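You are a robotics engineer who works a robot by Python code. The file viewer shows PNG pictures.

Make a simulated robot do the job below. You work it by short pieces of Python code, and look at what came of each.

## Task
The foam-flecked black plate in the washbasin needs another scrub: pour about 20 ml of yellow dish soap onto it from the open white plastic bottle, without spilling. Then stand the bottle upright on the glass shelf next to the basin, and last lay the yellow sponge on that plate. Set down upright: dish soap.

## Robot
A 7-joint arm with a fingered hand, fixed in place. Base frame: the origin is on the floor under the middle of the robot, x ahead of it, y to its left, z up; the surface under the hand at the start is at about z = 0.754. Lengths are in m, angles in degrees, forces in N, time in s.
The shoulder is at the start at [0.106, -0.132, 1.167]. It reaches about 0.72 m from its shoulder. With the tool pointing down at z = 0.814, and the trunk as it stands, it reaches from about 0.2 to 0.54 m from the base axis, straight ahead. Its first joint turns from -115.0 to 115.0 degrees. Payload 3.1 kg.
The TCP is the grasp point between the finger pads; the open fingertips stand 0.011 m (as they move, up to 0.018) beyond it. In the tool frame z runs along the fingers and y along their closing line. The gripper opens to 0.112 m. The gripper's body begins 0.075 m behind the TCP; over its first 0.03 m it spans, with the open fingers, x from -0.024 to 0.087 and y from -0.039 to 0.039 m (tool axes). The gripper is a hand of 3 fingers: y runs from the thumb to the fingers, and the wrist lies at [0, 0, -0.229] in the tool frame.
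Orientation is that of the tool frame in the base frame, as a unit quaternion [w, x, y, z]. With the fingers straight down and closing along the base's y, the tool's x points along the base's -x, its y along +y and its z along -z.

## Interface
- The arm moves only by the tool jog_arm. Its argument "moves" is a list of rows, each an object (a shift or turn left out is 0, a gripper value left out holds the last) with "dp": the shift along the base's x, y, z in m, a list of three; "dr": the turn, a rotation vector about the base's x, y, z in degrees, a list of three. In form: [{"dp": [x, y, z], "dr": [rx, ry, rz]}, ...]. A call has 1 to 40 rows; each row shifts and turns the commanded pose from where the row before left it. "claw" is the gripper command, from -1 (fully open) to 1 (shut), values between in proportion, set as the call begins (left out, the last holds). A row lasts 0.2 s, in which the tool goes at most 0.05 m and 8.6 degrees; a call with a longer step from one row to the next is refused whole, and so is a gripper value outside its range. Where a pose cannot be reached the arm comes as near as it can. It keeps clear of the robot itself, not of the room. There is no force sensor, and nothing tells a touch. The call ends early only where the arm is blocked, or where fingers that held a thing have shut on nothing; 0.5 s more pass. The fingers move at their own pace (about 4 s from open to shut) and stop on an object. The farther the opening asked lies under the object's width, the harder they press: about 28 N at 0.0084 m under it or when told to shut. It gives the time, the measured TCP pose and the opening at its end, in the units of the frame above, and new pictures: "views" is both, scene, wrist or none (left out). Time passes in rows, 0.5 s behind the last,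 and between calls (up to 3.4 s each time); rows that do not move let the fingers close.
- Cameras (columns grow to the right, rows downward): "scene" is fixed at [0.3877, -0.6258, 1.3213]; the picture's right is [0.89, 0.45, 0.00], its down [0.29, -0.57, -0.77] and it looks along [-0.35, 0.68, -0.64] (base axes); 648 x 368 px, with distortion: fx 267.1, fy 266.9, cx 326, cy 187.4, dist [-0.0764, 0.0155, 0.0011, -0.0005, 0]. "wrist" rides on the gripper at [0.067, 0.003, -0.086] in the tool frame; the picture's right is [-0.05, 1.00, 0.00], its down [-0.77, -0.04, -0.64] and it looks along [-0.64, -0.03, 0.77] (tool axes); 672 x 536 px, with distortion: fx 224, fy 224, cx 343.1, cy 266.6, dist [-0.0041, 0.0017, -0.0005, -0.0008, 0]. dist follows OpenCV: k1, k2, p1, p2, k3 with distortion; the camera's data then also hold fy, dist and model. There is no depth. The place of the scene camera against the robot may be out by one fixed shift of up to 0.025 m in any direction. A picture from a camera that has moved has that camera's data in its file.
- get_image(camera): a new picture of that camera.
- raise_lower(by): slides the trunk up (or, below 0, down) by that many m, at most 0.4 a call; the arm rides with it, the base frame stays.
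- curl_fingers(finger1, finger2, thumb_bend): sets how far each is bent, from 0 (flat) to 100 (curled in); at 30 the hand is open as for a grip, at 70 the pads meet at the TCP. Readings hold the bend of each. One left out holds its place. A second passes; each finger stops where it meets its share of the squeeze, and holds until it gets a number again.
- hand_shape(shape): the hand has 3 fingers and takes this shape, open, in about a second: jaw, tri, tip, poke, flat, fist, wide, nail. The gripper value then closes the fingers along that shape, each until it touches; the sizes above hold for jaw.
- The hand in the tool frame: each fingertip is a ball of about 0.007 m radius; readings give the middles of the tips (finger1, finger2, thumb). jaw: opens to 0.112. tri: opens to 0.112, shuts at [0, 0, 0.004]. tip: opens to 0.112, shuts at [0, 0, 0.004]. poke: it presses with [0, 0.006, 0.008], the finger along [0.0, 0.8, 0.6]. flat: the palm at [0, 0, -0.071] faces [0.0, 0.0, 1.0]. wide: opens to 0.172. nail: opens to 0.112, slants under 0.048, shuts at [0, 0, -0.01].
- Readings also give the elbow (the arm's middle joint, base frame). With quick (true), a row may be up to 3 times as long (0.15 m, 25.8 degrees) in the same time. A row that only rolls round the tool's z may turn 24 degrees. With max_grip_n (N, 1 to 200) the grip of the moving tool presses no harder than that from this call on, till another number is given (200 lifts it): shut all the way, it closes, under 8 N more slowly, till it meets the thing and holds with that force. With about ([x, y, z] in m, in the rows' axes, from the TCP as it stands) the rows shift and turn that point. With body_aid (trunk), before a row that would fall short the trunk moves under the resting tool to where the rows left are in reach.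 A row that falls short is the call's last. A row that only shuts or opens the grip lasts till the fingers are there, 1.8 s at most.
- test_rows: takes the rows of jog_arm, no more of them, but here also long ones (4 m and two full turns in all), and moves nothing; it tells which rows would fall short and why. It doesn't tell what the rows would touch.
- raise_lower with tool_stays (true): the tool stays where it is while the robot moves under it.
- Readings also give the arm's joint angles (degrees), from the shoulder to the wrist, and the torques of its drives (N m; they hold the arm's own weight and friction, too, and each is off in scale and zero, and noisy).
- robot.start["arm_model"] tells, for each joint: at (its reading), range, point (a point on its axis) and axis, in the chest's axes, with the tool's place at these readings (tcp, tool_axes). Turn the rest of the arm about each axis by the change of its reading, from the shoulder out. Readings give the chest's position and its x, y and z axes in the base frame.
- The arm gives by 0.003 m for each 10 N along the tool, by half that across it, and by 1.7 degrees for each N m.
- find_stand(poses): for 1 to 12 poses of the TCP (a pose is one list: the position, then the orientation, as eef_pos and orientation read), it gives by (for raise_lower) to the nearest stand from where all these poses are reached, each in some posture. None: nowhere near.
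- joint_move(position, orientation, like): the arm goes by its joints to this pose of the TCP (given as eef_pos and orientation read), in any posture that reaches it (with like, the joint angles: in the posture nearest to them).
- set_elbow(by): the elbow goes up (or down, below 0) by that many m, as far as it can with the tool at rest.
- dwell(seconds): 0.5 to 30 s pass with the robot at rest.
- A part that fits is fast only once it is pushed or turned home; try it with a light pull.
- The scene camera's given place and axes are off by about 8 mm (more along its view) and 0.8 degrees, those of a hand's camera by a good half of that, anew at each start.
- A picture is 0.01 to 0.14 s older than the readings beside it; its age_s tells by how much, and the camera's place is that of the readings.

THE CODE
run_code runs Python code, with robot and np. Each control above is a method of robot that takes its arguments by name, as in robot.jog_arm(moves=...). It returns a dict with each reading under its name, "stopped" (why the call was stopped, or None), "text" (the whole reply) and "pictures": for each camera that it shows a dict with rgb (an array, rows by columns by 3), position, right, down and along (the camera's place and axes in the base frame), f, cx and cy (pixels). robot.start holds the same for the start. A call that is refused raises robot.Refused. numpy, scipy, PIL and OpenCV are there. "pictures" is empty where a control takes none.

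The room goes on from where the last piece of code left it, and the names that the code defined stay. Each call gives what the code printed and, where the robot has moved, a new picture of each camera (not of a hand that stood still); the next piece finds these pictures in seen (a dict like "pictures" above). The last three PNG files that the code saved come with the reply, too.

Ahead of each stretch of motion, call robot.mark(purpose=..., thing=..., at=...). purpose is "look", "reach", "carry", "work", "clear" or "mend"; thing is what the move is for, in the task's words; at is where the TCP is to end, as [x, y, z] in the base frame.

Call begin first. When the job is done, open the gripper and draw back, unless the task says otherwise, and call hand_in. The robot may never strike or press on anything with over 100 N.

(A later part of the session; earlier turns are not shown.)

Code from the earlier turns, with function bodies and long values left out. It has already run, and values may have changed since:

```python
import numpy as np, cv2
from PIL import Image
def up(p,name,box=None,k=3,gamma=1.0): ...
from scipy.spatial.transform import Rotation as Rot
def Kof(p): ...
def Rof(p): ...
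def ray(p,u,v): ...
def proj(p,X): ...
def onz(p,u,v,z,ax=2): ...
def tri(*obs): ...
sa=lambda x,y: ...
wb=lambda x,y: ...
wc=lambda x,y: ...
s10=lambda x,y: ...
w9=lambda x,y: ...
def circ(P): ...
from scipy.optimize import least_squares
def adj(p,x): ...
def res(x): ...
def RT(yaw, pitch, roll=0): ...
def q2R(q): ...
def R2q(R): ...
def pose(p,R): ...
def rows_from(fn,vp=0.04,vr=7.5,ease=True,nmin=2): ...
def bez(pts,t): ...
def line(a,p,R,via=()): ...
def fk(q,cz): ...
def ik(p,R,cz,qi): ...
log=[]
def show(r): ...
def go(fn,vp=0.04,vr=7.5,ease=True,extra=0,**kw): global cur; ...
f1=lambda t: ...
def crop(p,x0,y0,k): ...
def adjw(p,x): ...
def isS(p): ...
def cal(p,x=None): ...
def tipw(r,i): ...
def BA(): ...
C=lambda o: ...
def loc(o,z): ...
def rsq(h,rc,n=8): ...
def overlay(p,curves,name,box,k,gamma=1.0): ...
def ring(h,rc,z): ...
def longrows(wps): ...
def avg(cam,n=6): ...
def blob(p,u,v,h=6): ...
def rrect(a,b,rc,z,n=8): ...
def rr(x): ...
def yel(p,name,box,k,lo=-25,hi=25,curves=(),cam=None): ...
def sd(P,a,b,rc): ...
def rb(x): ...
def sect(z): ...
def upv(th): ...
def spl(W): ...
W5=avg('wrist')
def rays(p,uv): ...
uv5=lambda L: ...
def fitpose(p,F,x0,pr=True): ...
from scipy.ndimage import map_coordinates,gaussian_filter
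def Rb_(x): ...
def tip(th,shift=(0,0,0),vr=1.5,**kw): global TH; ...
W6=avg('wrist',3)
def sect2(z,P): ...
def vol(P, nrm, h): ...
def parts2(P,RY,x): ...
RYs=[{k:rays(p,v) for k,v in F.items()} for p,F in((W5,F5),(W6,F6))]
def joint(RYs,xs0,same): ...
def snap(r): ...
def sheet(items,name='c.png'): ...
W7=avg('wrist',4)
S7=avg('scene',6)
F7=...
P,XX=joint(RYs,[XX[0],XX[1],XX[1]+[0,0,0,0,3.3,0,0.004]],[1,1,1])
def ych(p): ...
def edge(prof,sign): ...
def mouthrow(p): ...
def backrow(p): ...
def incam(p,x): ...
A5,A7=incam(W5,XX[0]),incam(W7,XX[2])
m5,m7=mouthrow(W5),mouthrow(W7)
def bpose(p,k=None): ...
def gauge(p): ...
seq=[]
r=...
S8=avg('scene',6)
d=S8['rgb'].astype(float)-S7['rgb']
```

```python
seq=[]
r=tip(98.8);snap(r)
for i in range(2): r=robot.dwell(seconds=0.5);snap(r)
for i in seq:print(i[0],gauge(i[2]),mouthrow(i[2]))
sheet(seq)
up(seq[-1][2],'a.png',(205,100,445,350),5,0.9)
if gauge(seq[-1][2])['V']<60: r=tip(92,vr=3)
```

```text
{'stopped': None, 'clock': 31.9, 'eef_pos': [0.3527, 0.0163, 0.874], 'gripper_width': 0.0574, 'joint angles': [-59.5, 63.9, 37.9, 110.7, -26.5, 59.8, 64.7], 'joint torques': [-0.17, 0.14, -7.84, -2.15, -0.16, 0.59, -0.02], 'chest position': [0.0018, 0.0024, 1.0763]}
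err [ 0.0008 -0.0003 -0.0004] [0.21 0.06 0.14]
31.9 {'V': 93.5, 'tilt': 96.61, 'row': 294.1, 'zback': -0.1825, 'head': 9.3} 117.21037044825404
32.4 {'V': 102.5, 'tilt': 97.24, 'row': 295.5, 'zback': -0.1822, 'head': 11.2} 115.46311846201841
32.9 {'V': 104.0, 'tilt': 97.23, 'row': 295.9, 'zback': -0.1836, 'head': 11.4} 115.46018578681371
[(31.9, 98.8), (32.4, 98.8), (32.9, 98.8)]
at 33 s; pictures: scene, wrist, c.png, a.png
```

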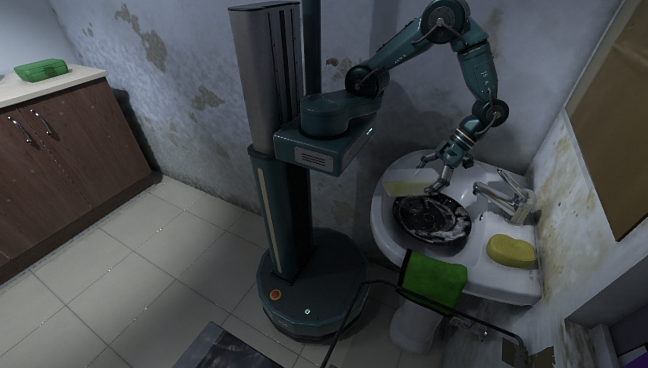

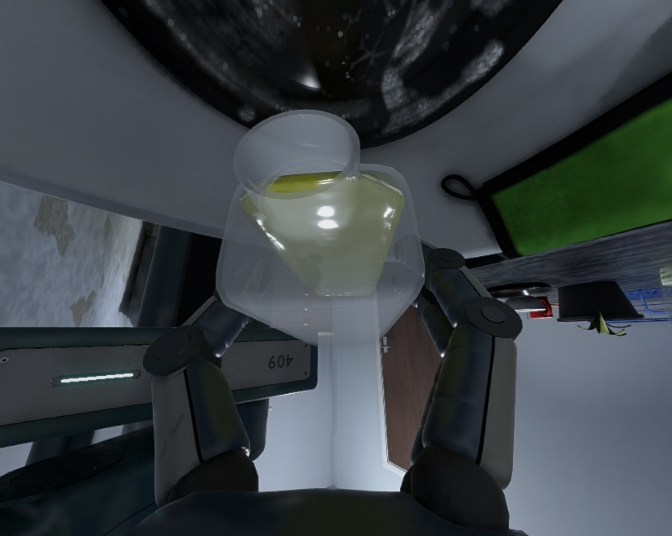

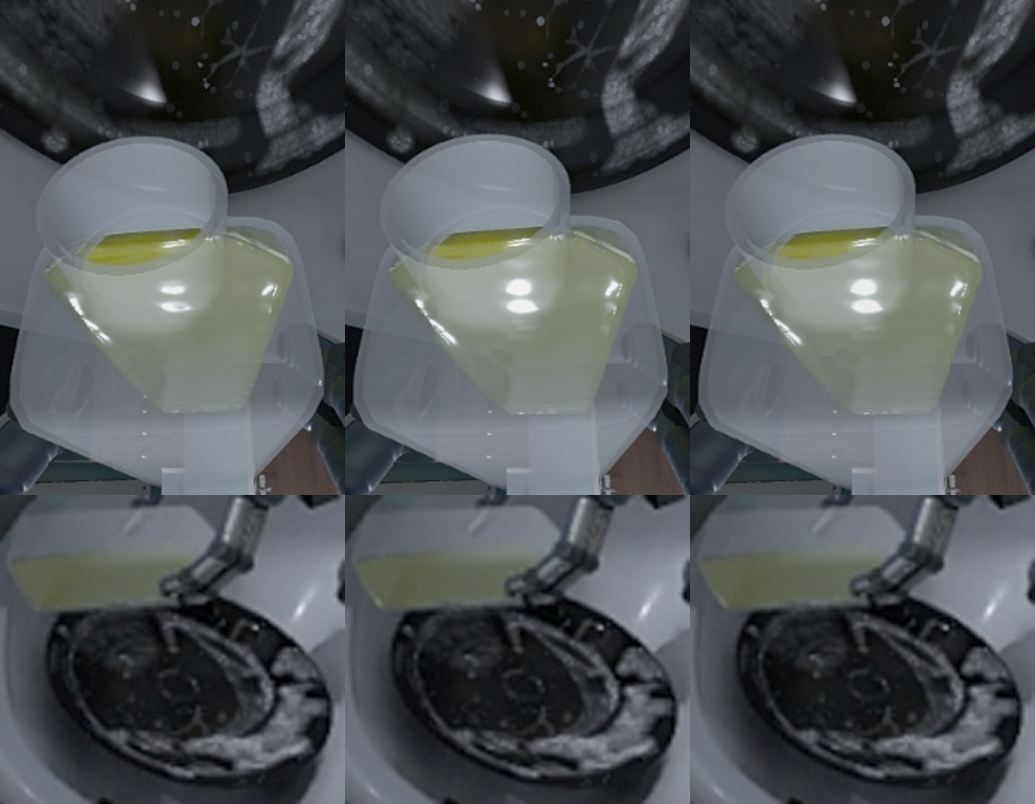

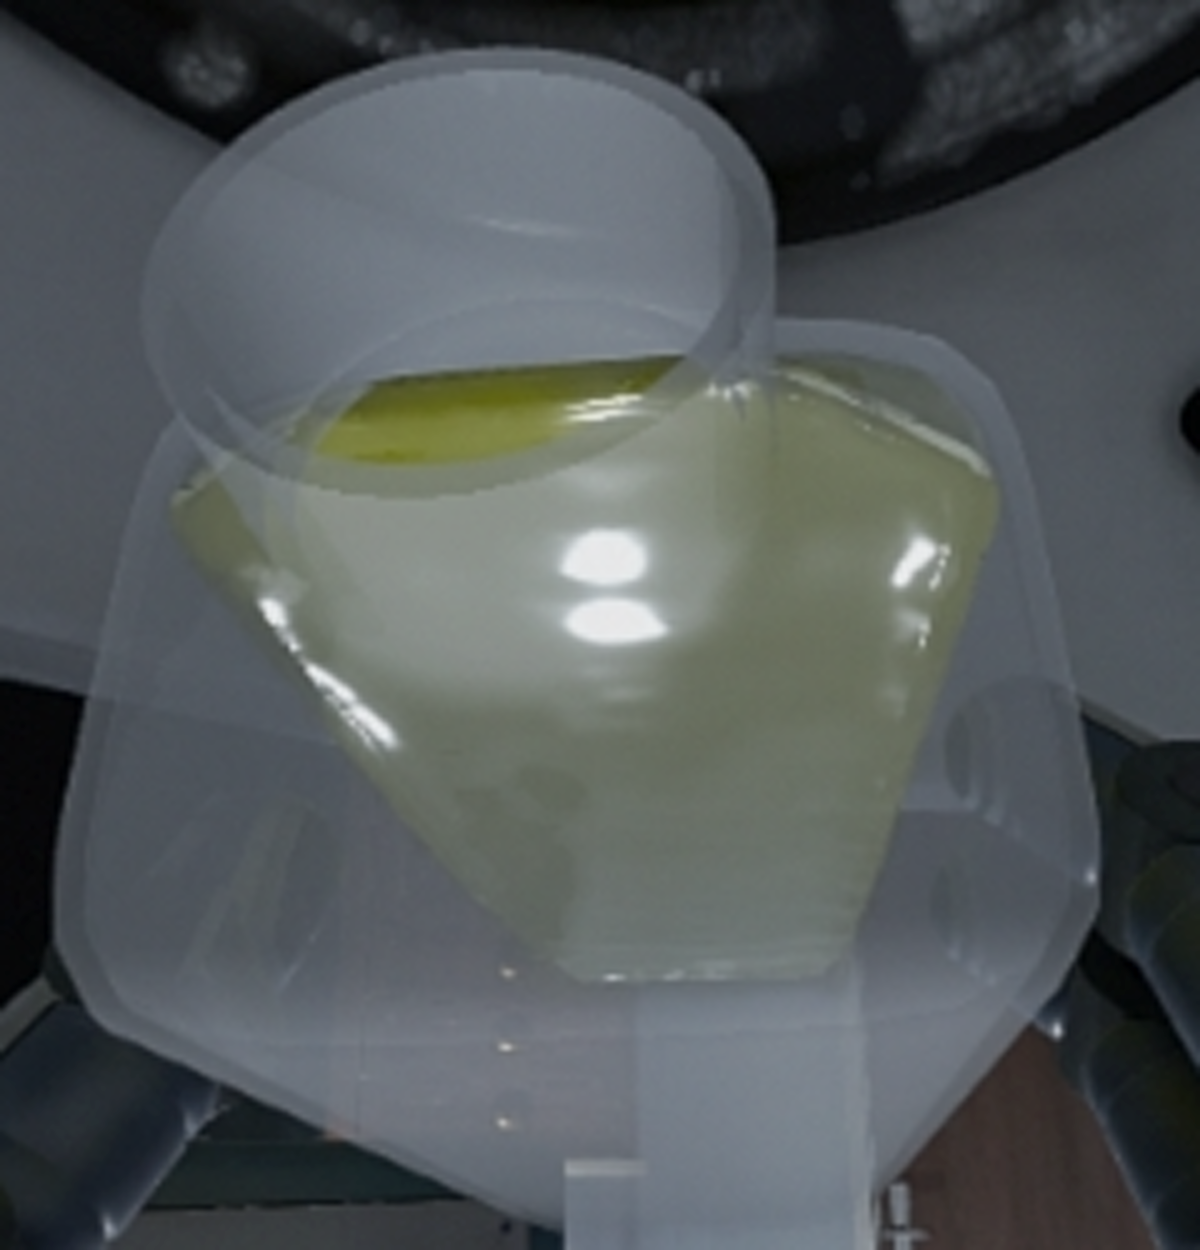

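```python
seq=[]
snap(r)
for i in range(2): r=robot.dwell(seconds=0.7);snap(r)
for i in seq:print(i[0],gauge(i[2]),mouthrow(i[2]))
sheet(seq)
def platediff():
    S=avg('scene',6);d=S['rgb'].astype(float)-S7['rgb']
    Image.fromarray(cv2.resize(np.hstack([(255*(S['rgb'][165:250,380:475]/255.)**0.6),np.clip(128+4*d[165:250,380:475],0,255)]).astype(np.uint8),None,fx=7,fy=7,interpolation=cv2.INTER_CUBIC)).save('b.png');return S
S9=platediff();up(seq[-1][2],'a.png',(205,0,445,350),4,0.8)
```

```text
32.9 {'V': 103.9, 'tilt': 97.24, 'row': 295.9, 'zback': -0.1834, 'head': 11.4} 115.45387890076663
33.6 {'V': 103.5, 'tilt': 97.23, 'row': 295.8, 'zback': -0.1832, 'head': 11.3} 115.45849473364254
34.3 {'V': 102.9, 'tilt': 97.23, 'row': 295.6, 'zback': -0.1827, 'head': 11.3} 115.46053645173333
[(32.9, 98.8), (33.6, 98.8), (34.3, 98.8)]
at 34 s; pictures: scene, wrist, c.png, b.png, a.png
```

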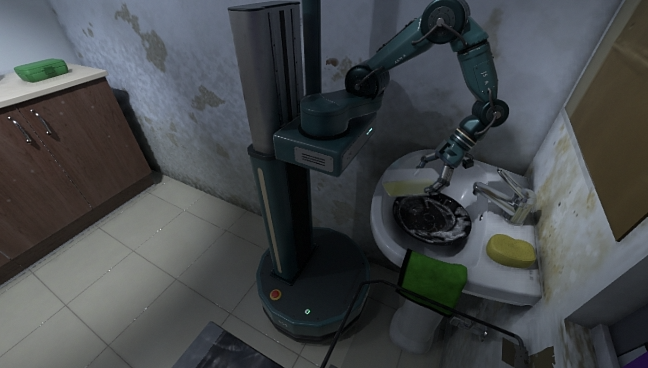

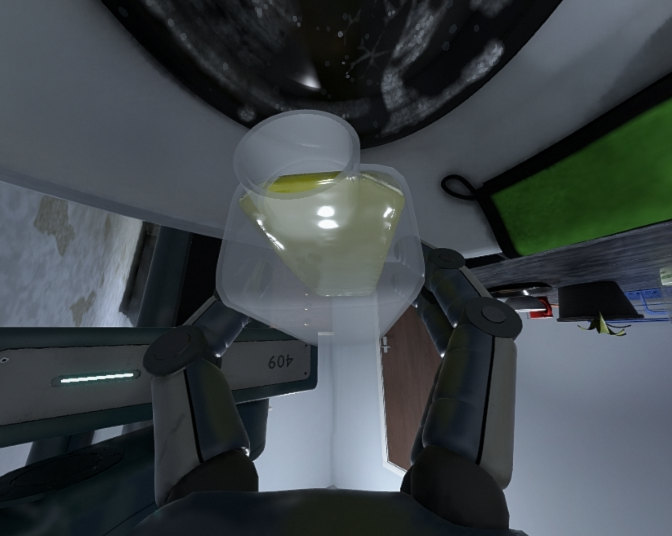

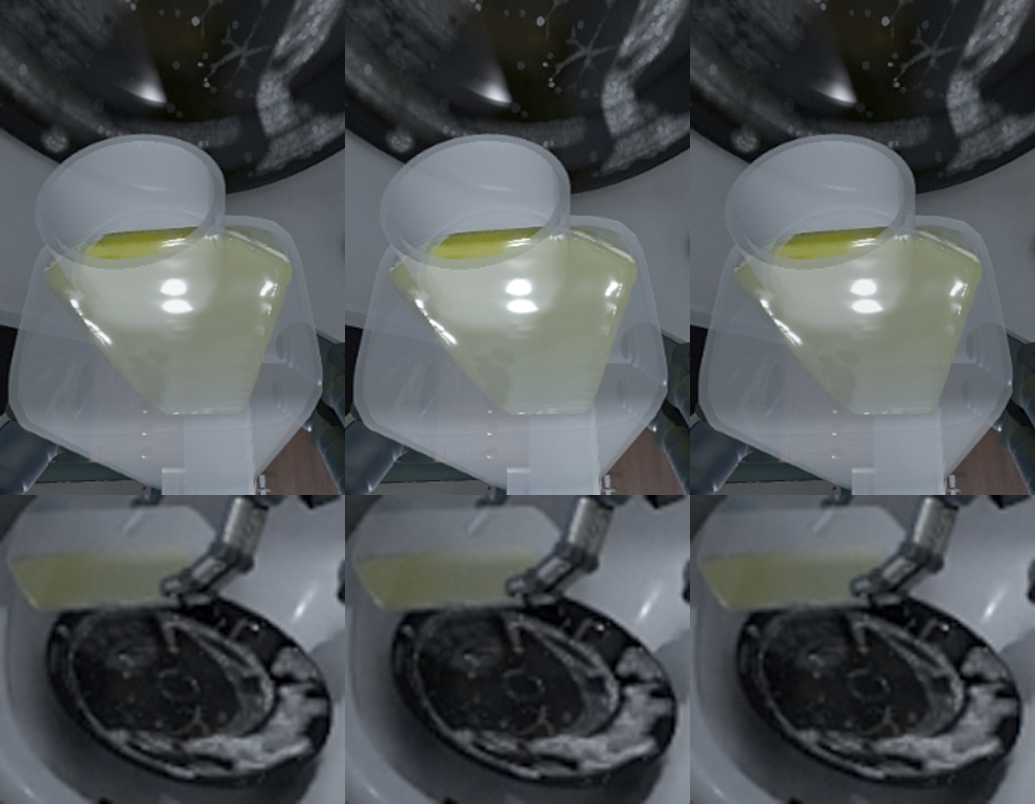

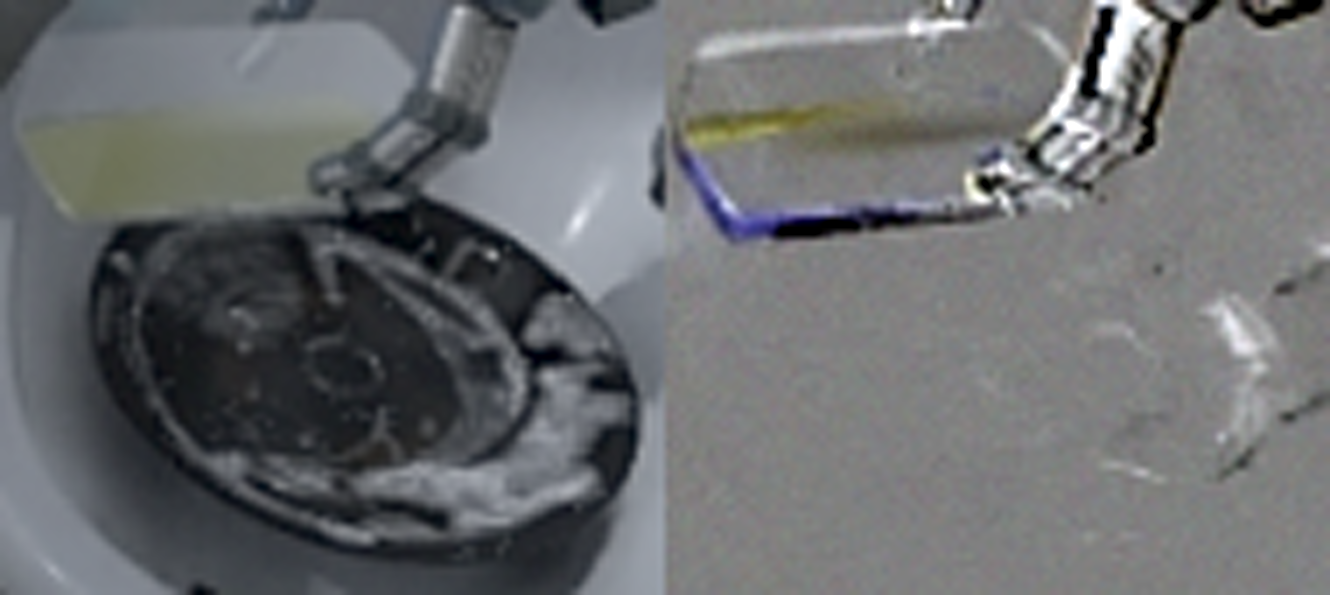

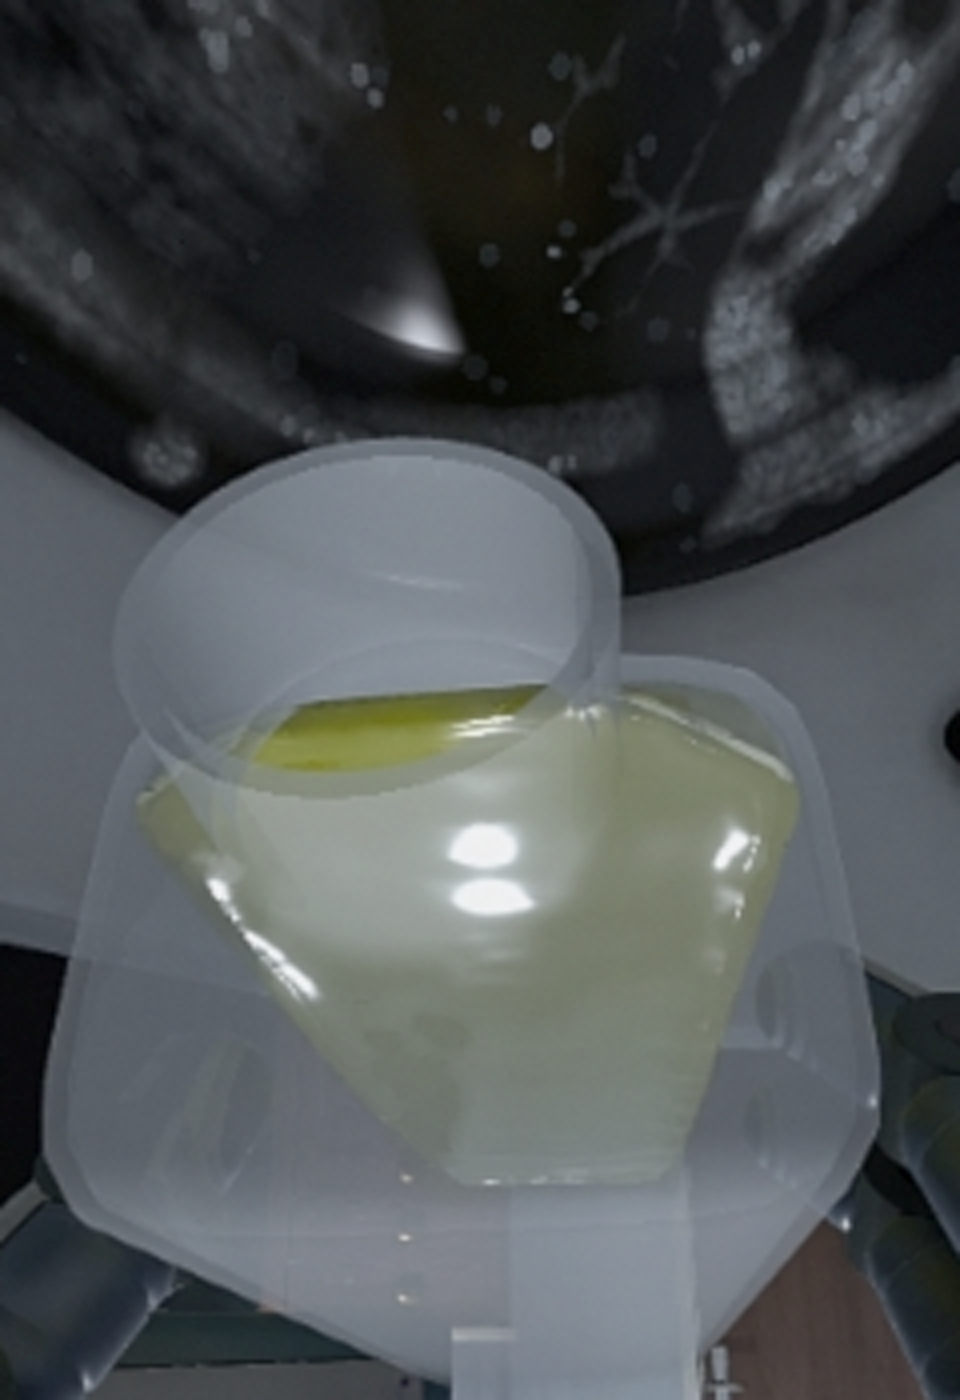

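```python
seq=[]
r=tip(92,vr=2.5);snap(r)
r=robot.dwell(seconds=1.0);snap(r)
for i in seq:print(i[0],gauge(i[2]),mouthrow(i[2]))
sheet(seq)
W10=avg('wrist',3);S10=platediff();up(W10,'a.png',(205,100,445,350),5,0.9)
```

```text
{'stopped': None, 'clock': 36.4, 'eef_pos': [0.3497, 0.0165, 0.8686], 'gripper_width': 0.0574, 'joint angles': [-60.6, 68.3, 34.2, 115.9, -25.3, 51.5, 61.8], 'joint torques': [-0.81, 0.01, -7.43, -1.97, -0.22, 0.39, 0.04], 'chest position': [0.0016, 0.0023, 1.0763]}
err [-0.0009  0.001   0.0018] [ 0.11 -0.25  0.16]
36.4 {'V': 11.1, 'tilt': 90.41, 'row': 295.8, 'zback': -0.183, 'head': -10.5} 115.42874114755341
37.4 {'V': 11.0, 'tilt': 90.4, 'row': 295.7, 'zback': -0.1829, 'head': -10.5} 115.43095866810974
[(36.4, 92), (37.4, 92)]
at 37 s; pictures: scene, wrist, c.png, b.png, a.png
```

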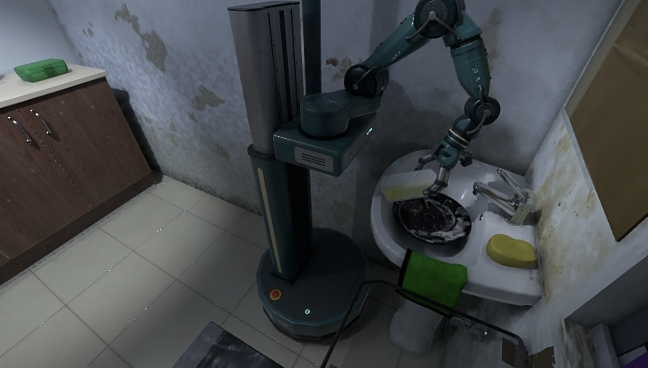

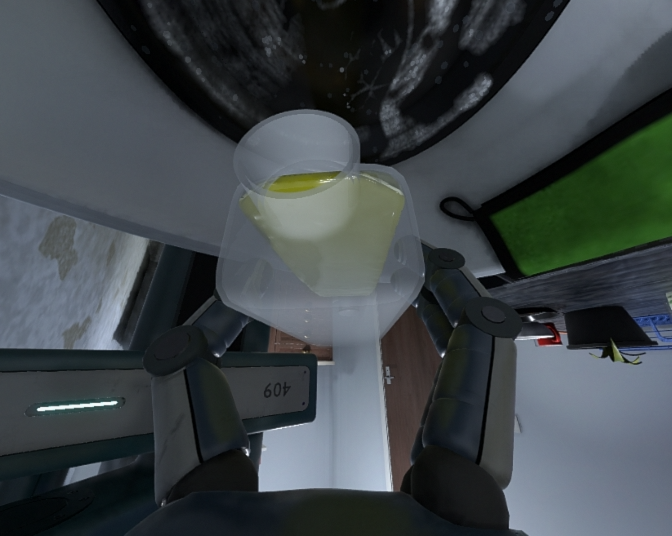

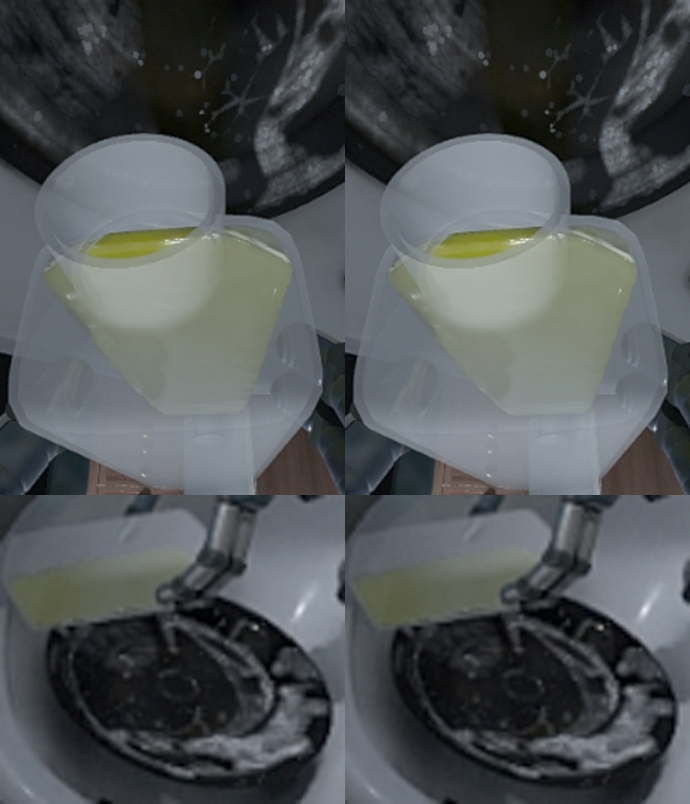

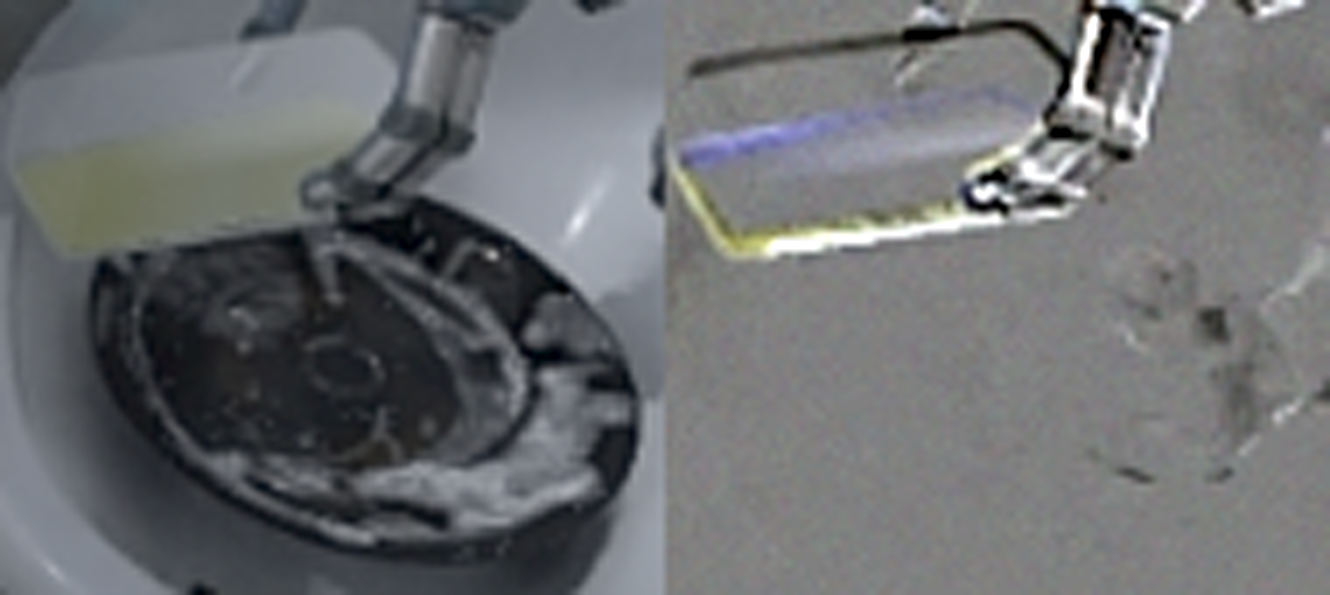

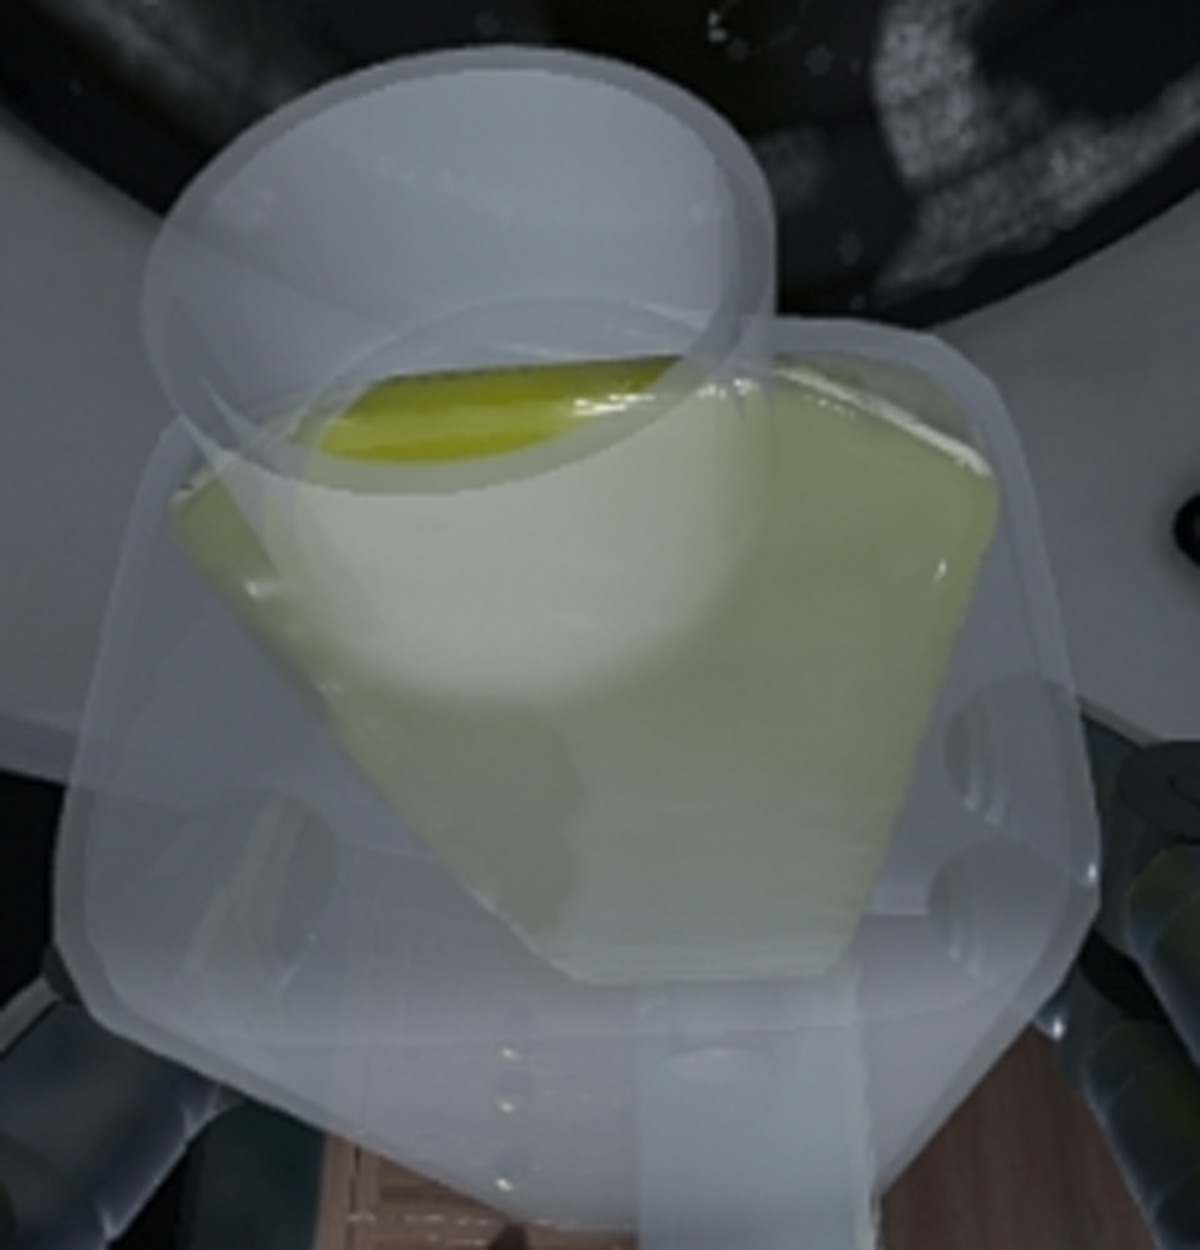

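```python
print([ (l['clock'],l['fingertips'],l['bend']) for l in log[-6:]])
r=robot.dwell(seconds=3.0);snap(r)
for i in seq:print(i[0],gauge(i[2]),mouthrow(i[2]))
W11=avg('wrist',3);up(W11,'a.png',(205,100,445,350),4,0.9)
print(np.abs(W11['rgb'].astype(float)-W10['rgb'])[170:300,240:410].max())
print(r['text'])
```

```text
[(21.2, [[0.0097, 0.034, 0.0045], [-0.0097, 0.0343, 0.0037], [0.0009, -0.0394, 0.0034]], [51.0, 50.0, 49.0]), (22.6, [[0.0097, 0.034, 0.0045], [-0.0097, 0.0343, 0.0037], [0.0009, -0.0394, 0.0034]], [51.0, 50.0, 49.0]), (25.0, [[0.0097, 0.034, 0.0045], [-0.0097, 0.0343, 0.0037], [0.0009, -0.0394, 0.0034]], [51.0, 50.0, 49.0]), (28.3, [[0.0097, 0.034, 0.0045], [-0.0097, 0.0343, 0.0037], [0.0009, -0.0394, 0.0034]], [51.0, 50.0, 49.0]), (31.9, [[0.0097, 0.034, 0.0045], [-0.0097, 0.0343, 0.0037], [0.0009, -0.0394, 0.0034]], [51.0, 50.0, 49.0]), (36.4, [[0.0097, 0.034, 0.0045], [-0.0097, 0.0343, 0.0037], [0.0009, -0.0394, 0.0034]], [51.0, 51.0, 49.0])]
36.4 {'V': 11.1, 'tilt': 90.41, 'row': 295.8, 'zback': -0.183, 'head': -10.5} 115.42874114755341
37.4 {'V': 11.0, 'tilt': 90.4, 'row': 295.7, 'zback': -0.1829, 'head': -10.5} 115.43095866810974
40.4 {'V': 10.9, 'tilt': 90.4, 'row': 295.5, 'zback': -0.1822, 'head': -10.5} 115.42880117316723
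11.0
clock: 40.4
eef_pos: [0.3497, 0.0166, 0.8686]
orientation: [0.08, 0.914, 0.334, -0.217]
gripper_width: 0.0574
shape: jaw
bend: [51.0, 51.0, 49.0]
fingertips: [[0.0097, 0.034, 0.0045], [-0.0097, 0.0343, 0.0037], [0.0009, -0.0394, 0.0034]]
joint angles: [-60.6, 68.3, 34.2, 115.9, -25.3, 51.5, 61.8]
joint torques: [-0.48, 0.11, -7.51, -2.14, -0.2, 0.44, 0.04]
elbow: [0.2875, 0.1027, 1.2548]
trunk travel left (down, up): [-0.654, 0.336]
chest position: [0.0016, 0.0023, 1.0763]
chest axes: [[1.0, 0.0, -0.0011], [0.0, 1.0, -0.0021], [0.0011, 0.0021, 1.0]]
at 40 s; pictures: scene, wrist, a.png
```

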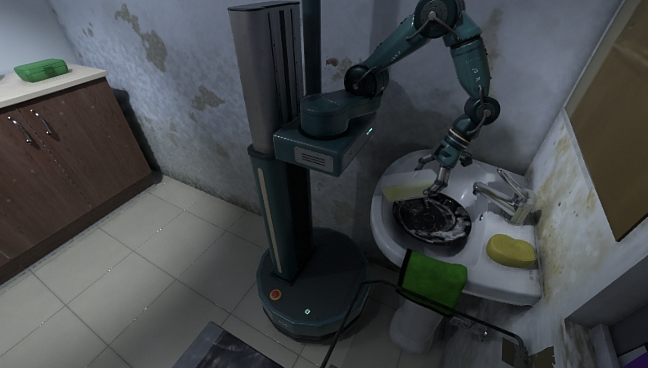

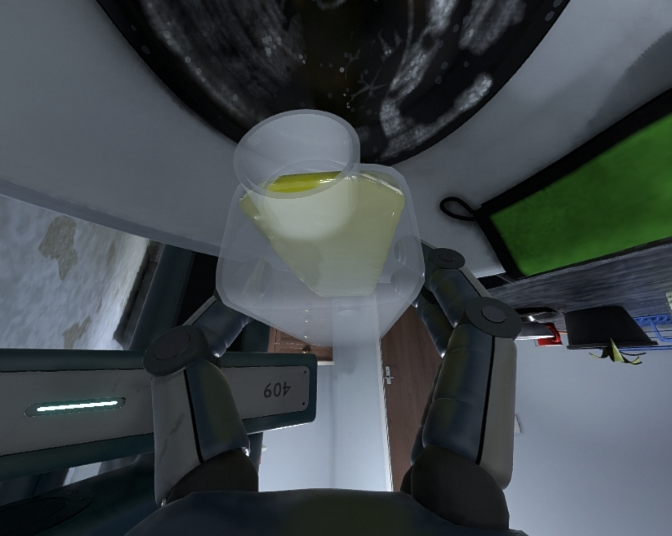

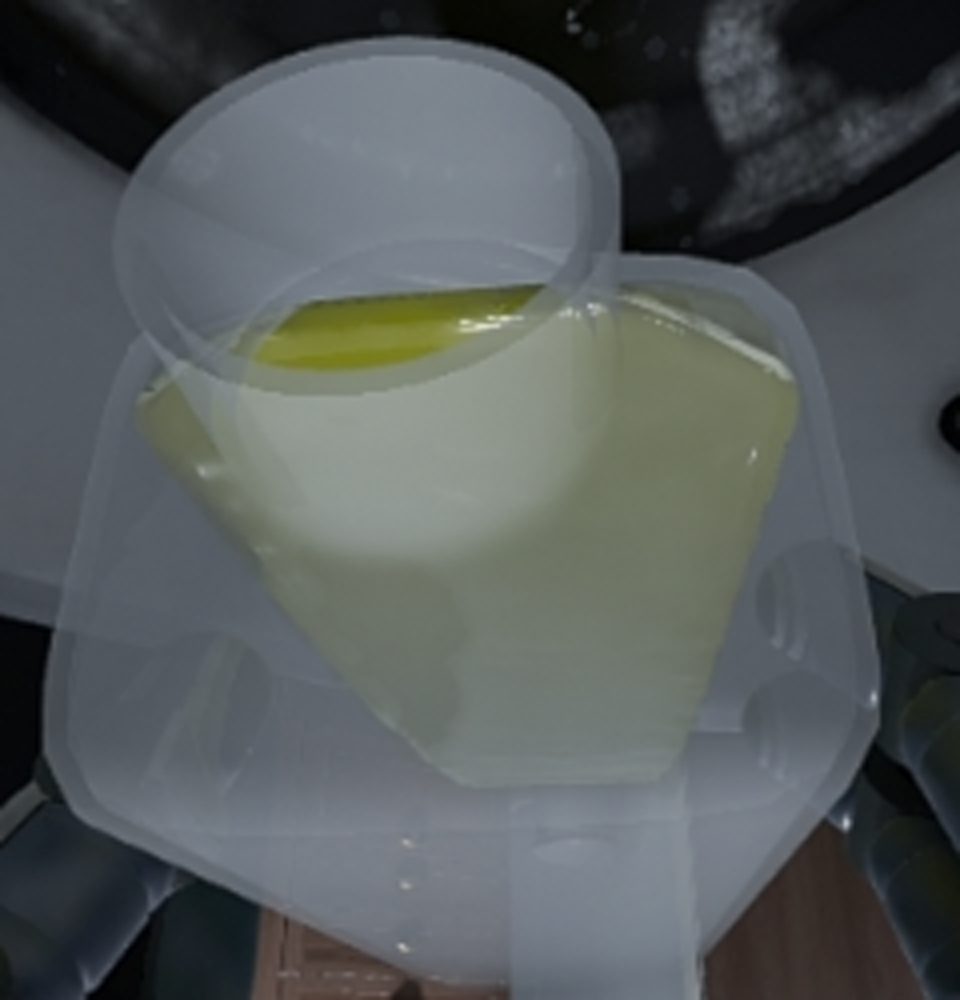

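```python
robot.mark(purpose='look',thing='dish soap level in the bottle',at=[0.35,0.015,0.89])
seq=[]
r=tip(76,shift=(0,0,0.04),vr=5);snap(r)
r=robot.dwell(seconds=1.0);snap(r)
for i in seq:print(i[0],gauge(i[2]),mouthrow(i[2]))
sheet(seq)
W12=avg('wrist',3);S12=platediff();up(W12,'a.png',(205,100,445,350),5,0.9)
```

```text
{'stopped': None, 'clock': 42.0, 'eef_pos': [0.3494, 0.0175, 0.8893], 'gripper_width': 0.0574, 'joint angles': [-60.1, 77.4, 20.2, 126.7, -14.5, 40.0, 44.0], 'joint torques': [-0.08, 0.37, -6.25, -2.21, -0.08, 0.29, 0.01], 'chest position': [0.0013, 0.0022, 1.0763]}
err [-0.0008  0.0023  0.0008] [ 0.   -0.    0.29]
42.0 {'V': 0.0, 'tilt': 73.48, 'row': 311.6, 'zback': -0.2702, 'head': -88.1} 118.31733010524596
43.1 {'V': 0.0, 'tilt': 73.35, 'row': 311.2, 'zback': -0.2705, 'head': -88.7} 118.75819440265984
[(42.0, 76), (43.1, 76)]
at 43 s; pictures: scene, wrist, c.png, b.png, a.png
```

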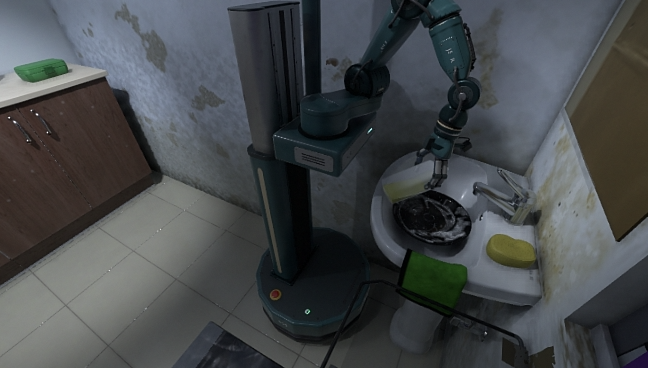

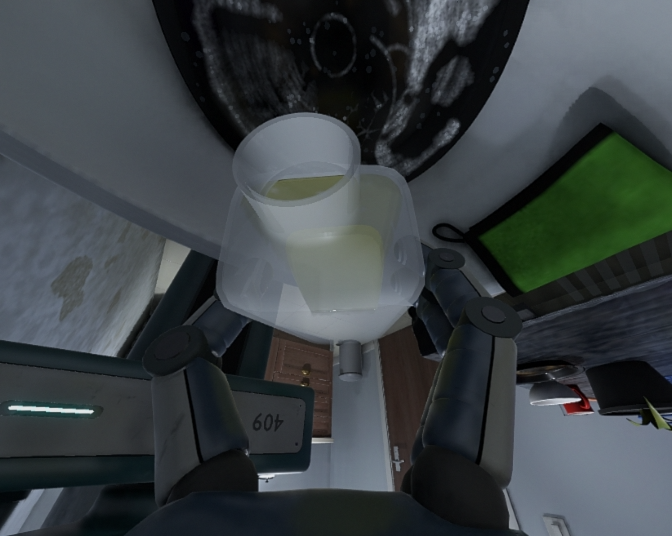

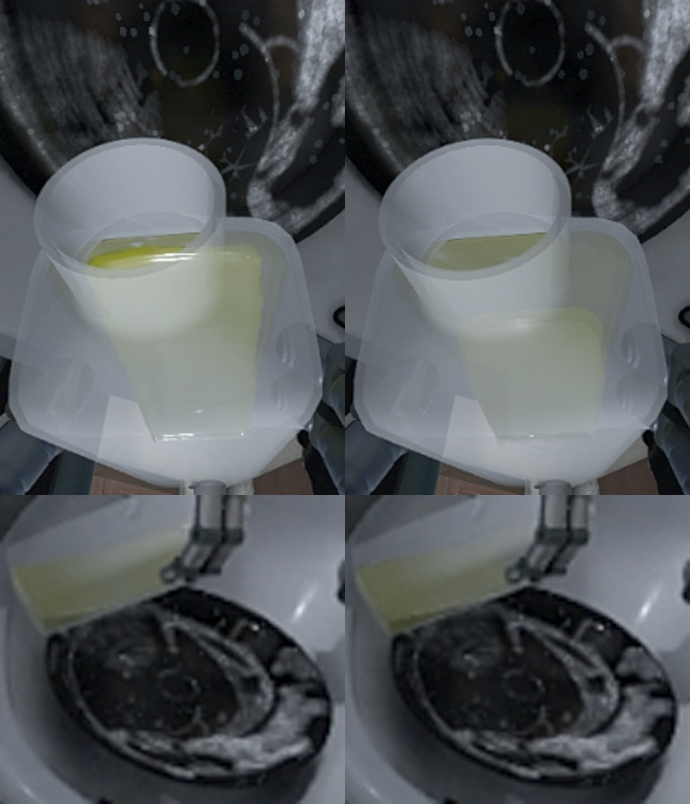

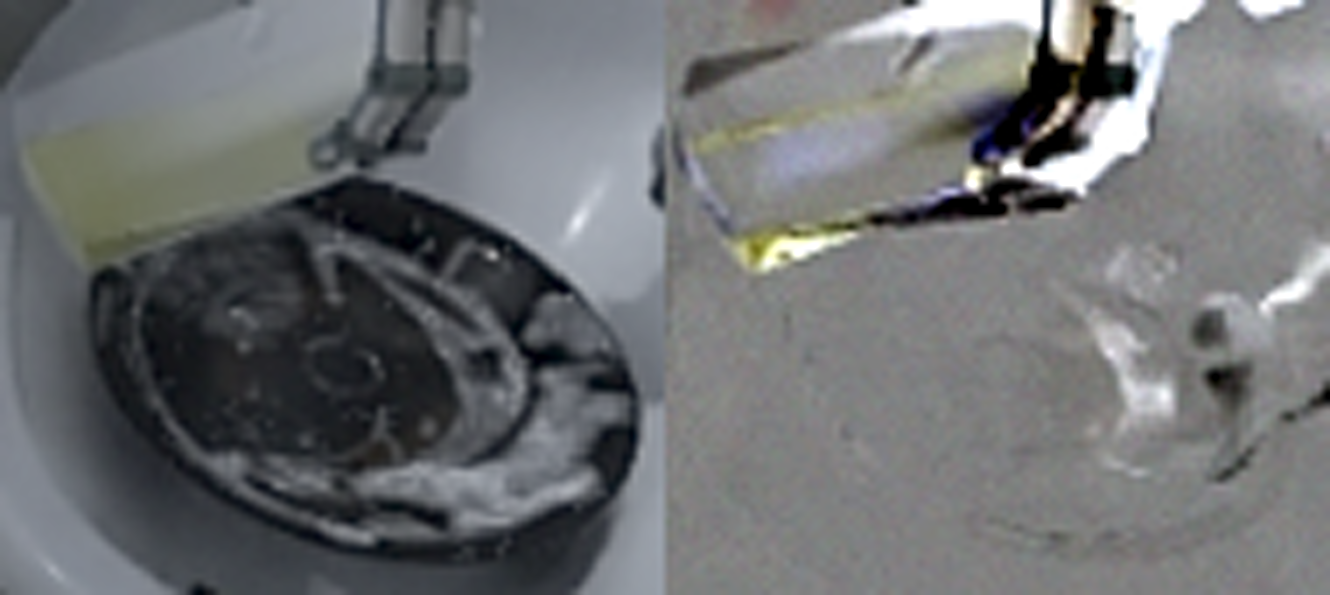

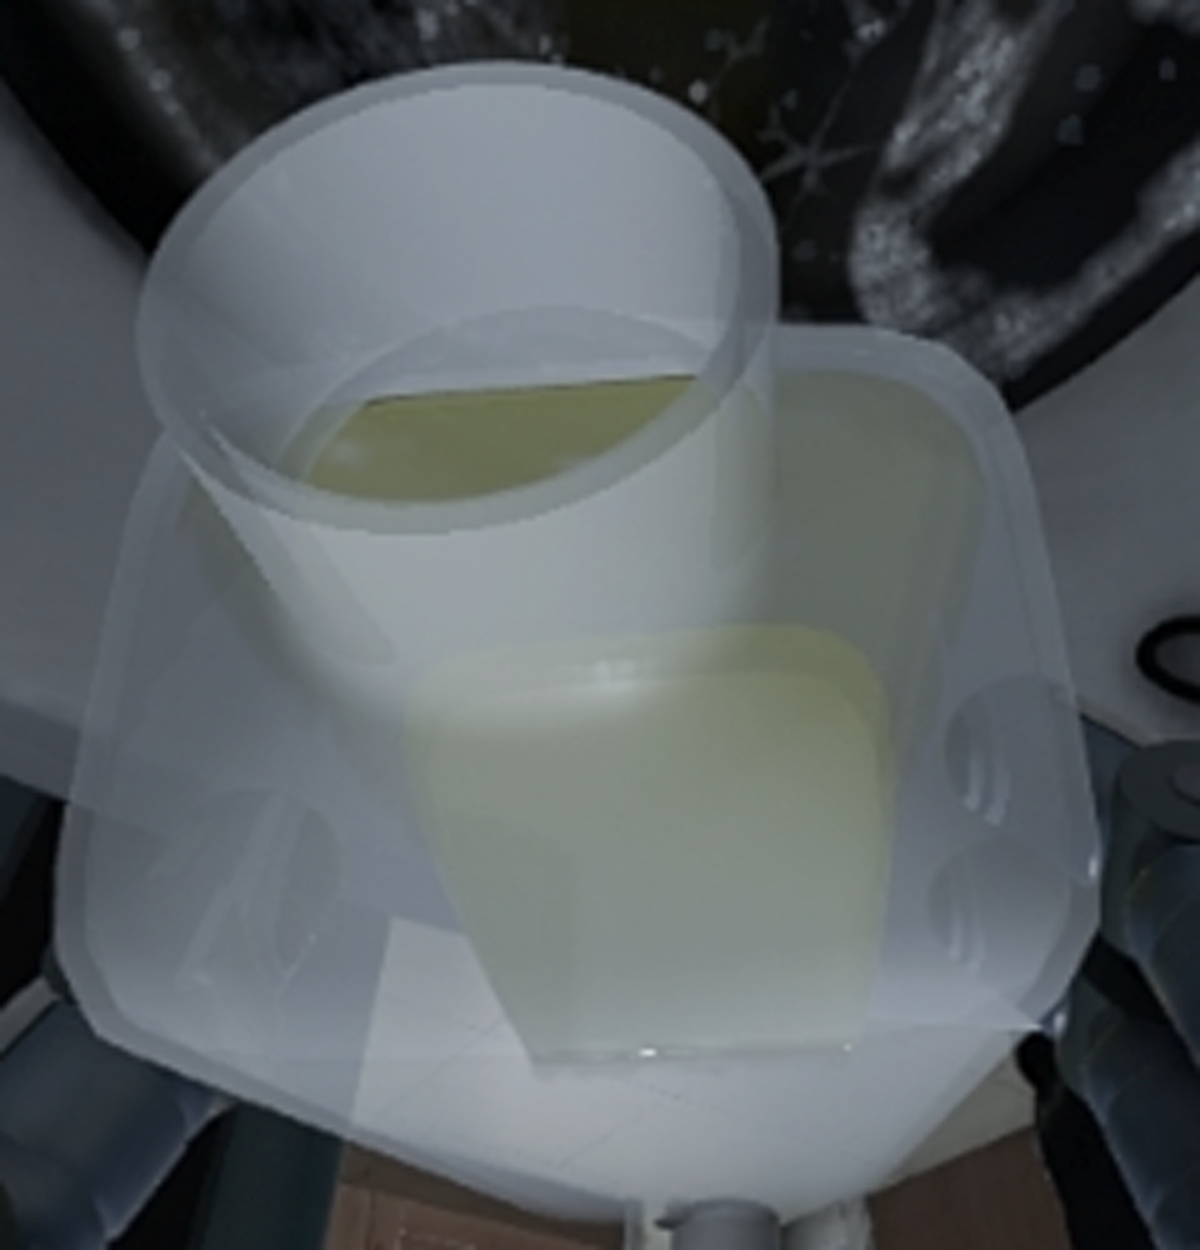

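```python
F12={'mo':uv5([(510,60),(380,82),(250,152),(162,245),(137,330),(160,420),(280,515),(420,535),(600,495),(725,405),(779,275),(752,175),(655,90)]),
'mi':uv5([(515,87),(370,111),(420,505),(560,476),(690,388),(695,152)]),
'sho':uv5([(862,323),(942,345),(996,390),(1024,460),(1064,660),(1099,850),(1099,925),(133,487),(101,650),(56,870),(57,947),(97,1033),(1058,1005)]),
'bo':uv5([(610,1221)]),'nb':uv5([(560,305),(450,323),(675,324),(345,385)]),
'liq':uv5([(520,645),(700,627),(790,625),(865,655),(889,720),(885,860),(870,990),(820,1050),(700,1055),(580,1060),(505,1005),(455,890),(415,770),(425,675)])}
def fitV(p,F,x0):
    RY={k:rays(p,v) for k,v in F.items()}
    o=least_squares(lambda x:np.concatenate(list(parts2(P,RY,x).values())),x0,x_scale='jac',loss='soft_l1');x=o.x
    print(x.round(4),'V',vol(P,Rb_(x).as_matrix()[2],x[6]-x[2]),parts2(P,RY,x)['liq'].round(1));return x
x12=fitV(W12,F12,[0.399,0.062,0.909,41,73.5,1,0.86])
r=robot.dwell(seconds=1.5)
W13=avg('wrist',4);yel(W13,'b.png',(205,100,445,350),5,-20,30);up(W13,'a.png',(205,100,445,350),5,0.9)
for p in(W12,W13):print(205+edge(ych(p)[205:260,352:368].mean(1),1),backrow(p),mouthrow(p))
```

```text
[ 0.396   0.0606  0.9087 40.9784 71.6282  0.7045  0.8641] V 94.11042358162186 [ 2.2  2.7  2.   0.8  0.4  0.1  0.  -8.1 -5.8 -5.6 -2.1 -1.2 -0.7  0.4]
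224.45601379670583 311.1594408297294 118.7544749611231
242.93214114314068 248.1905334063116 119.21062659622478
at 45 s; pictures: scene, wrist, b.png, a.png
```

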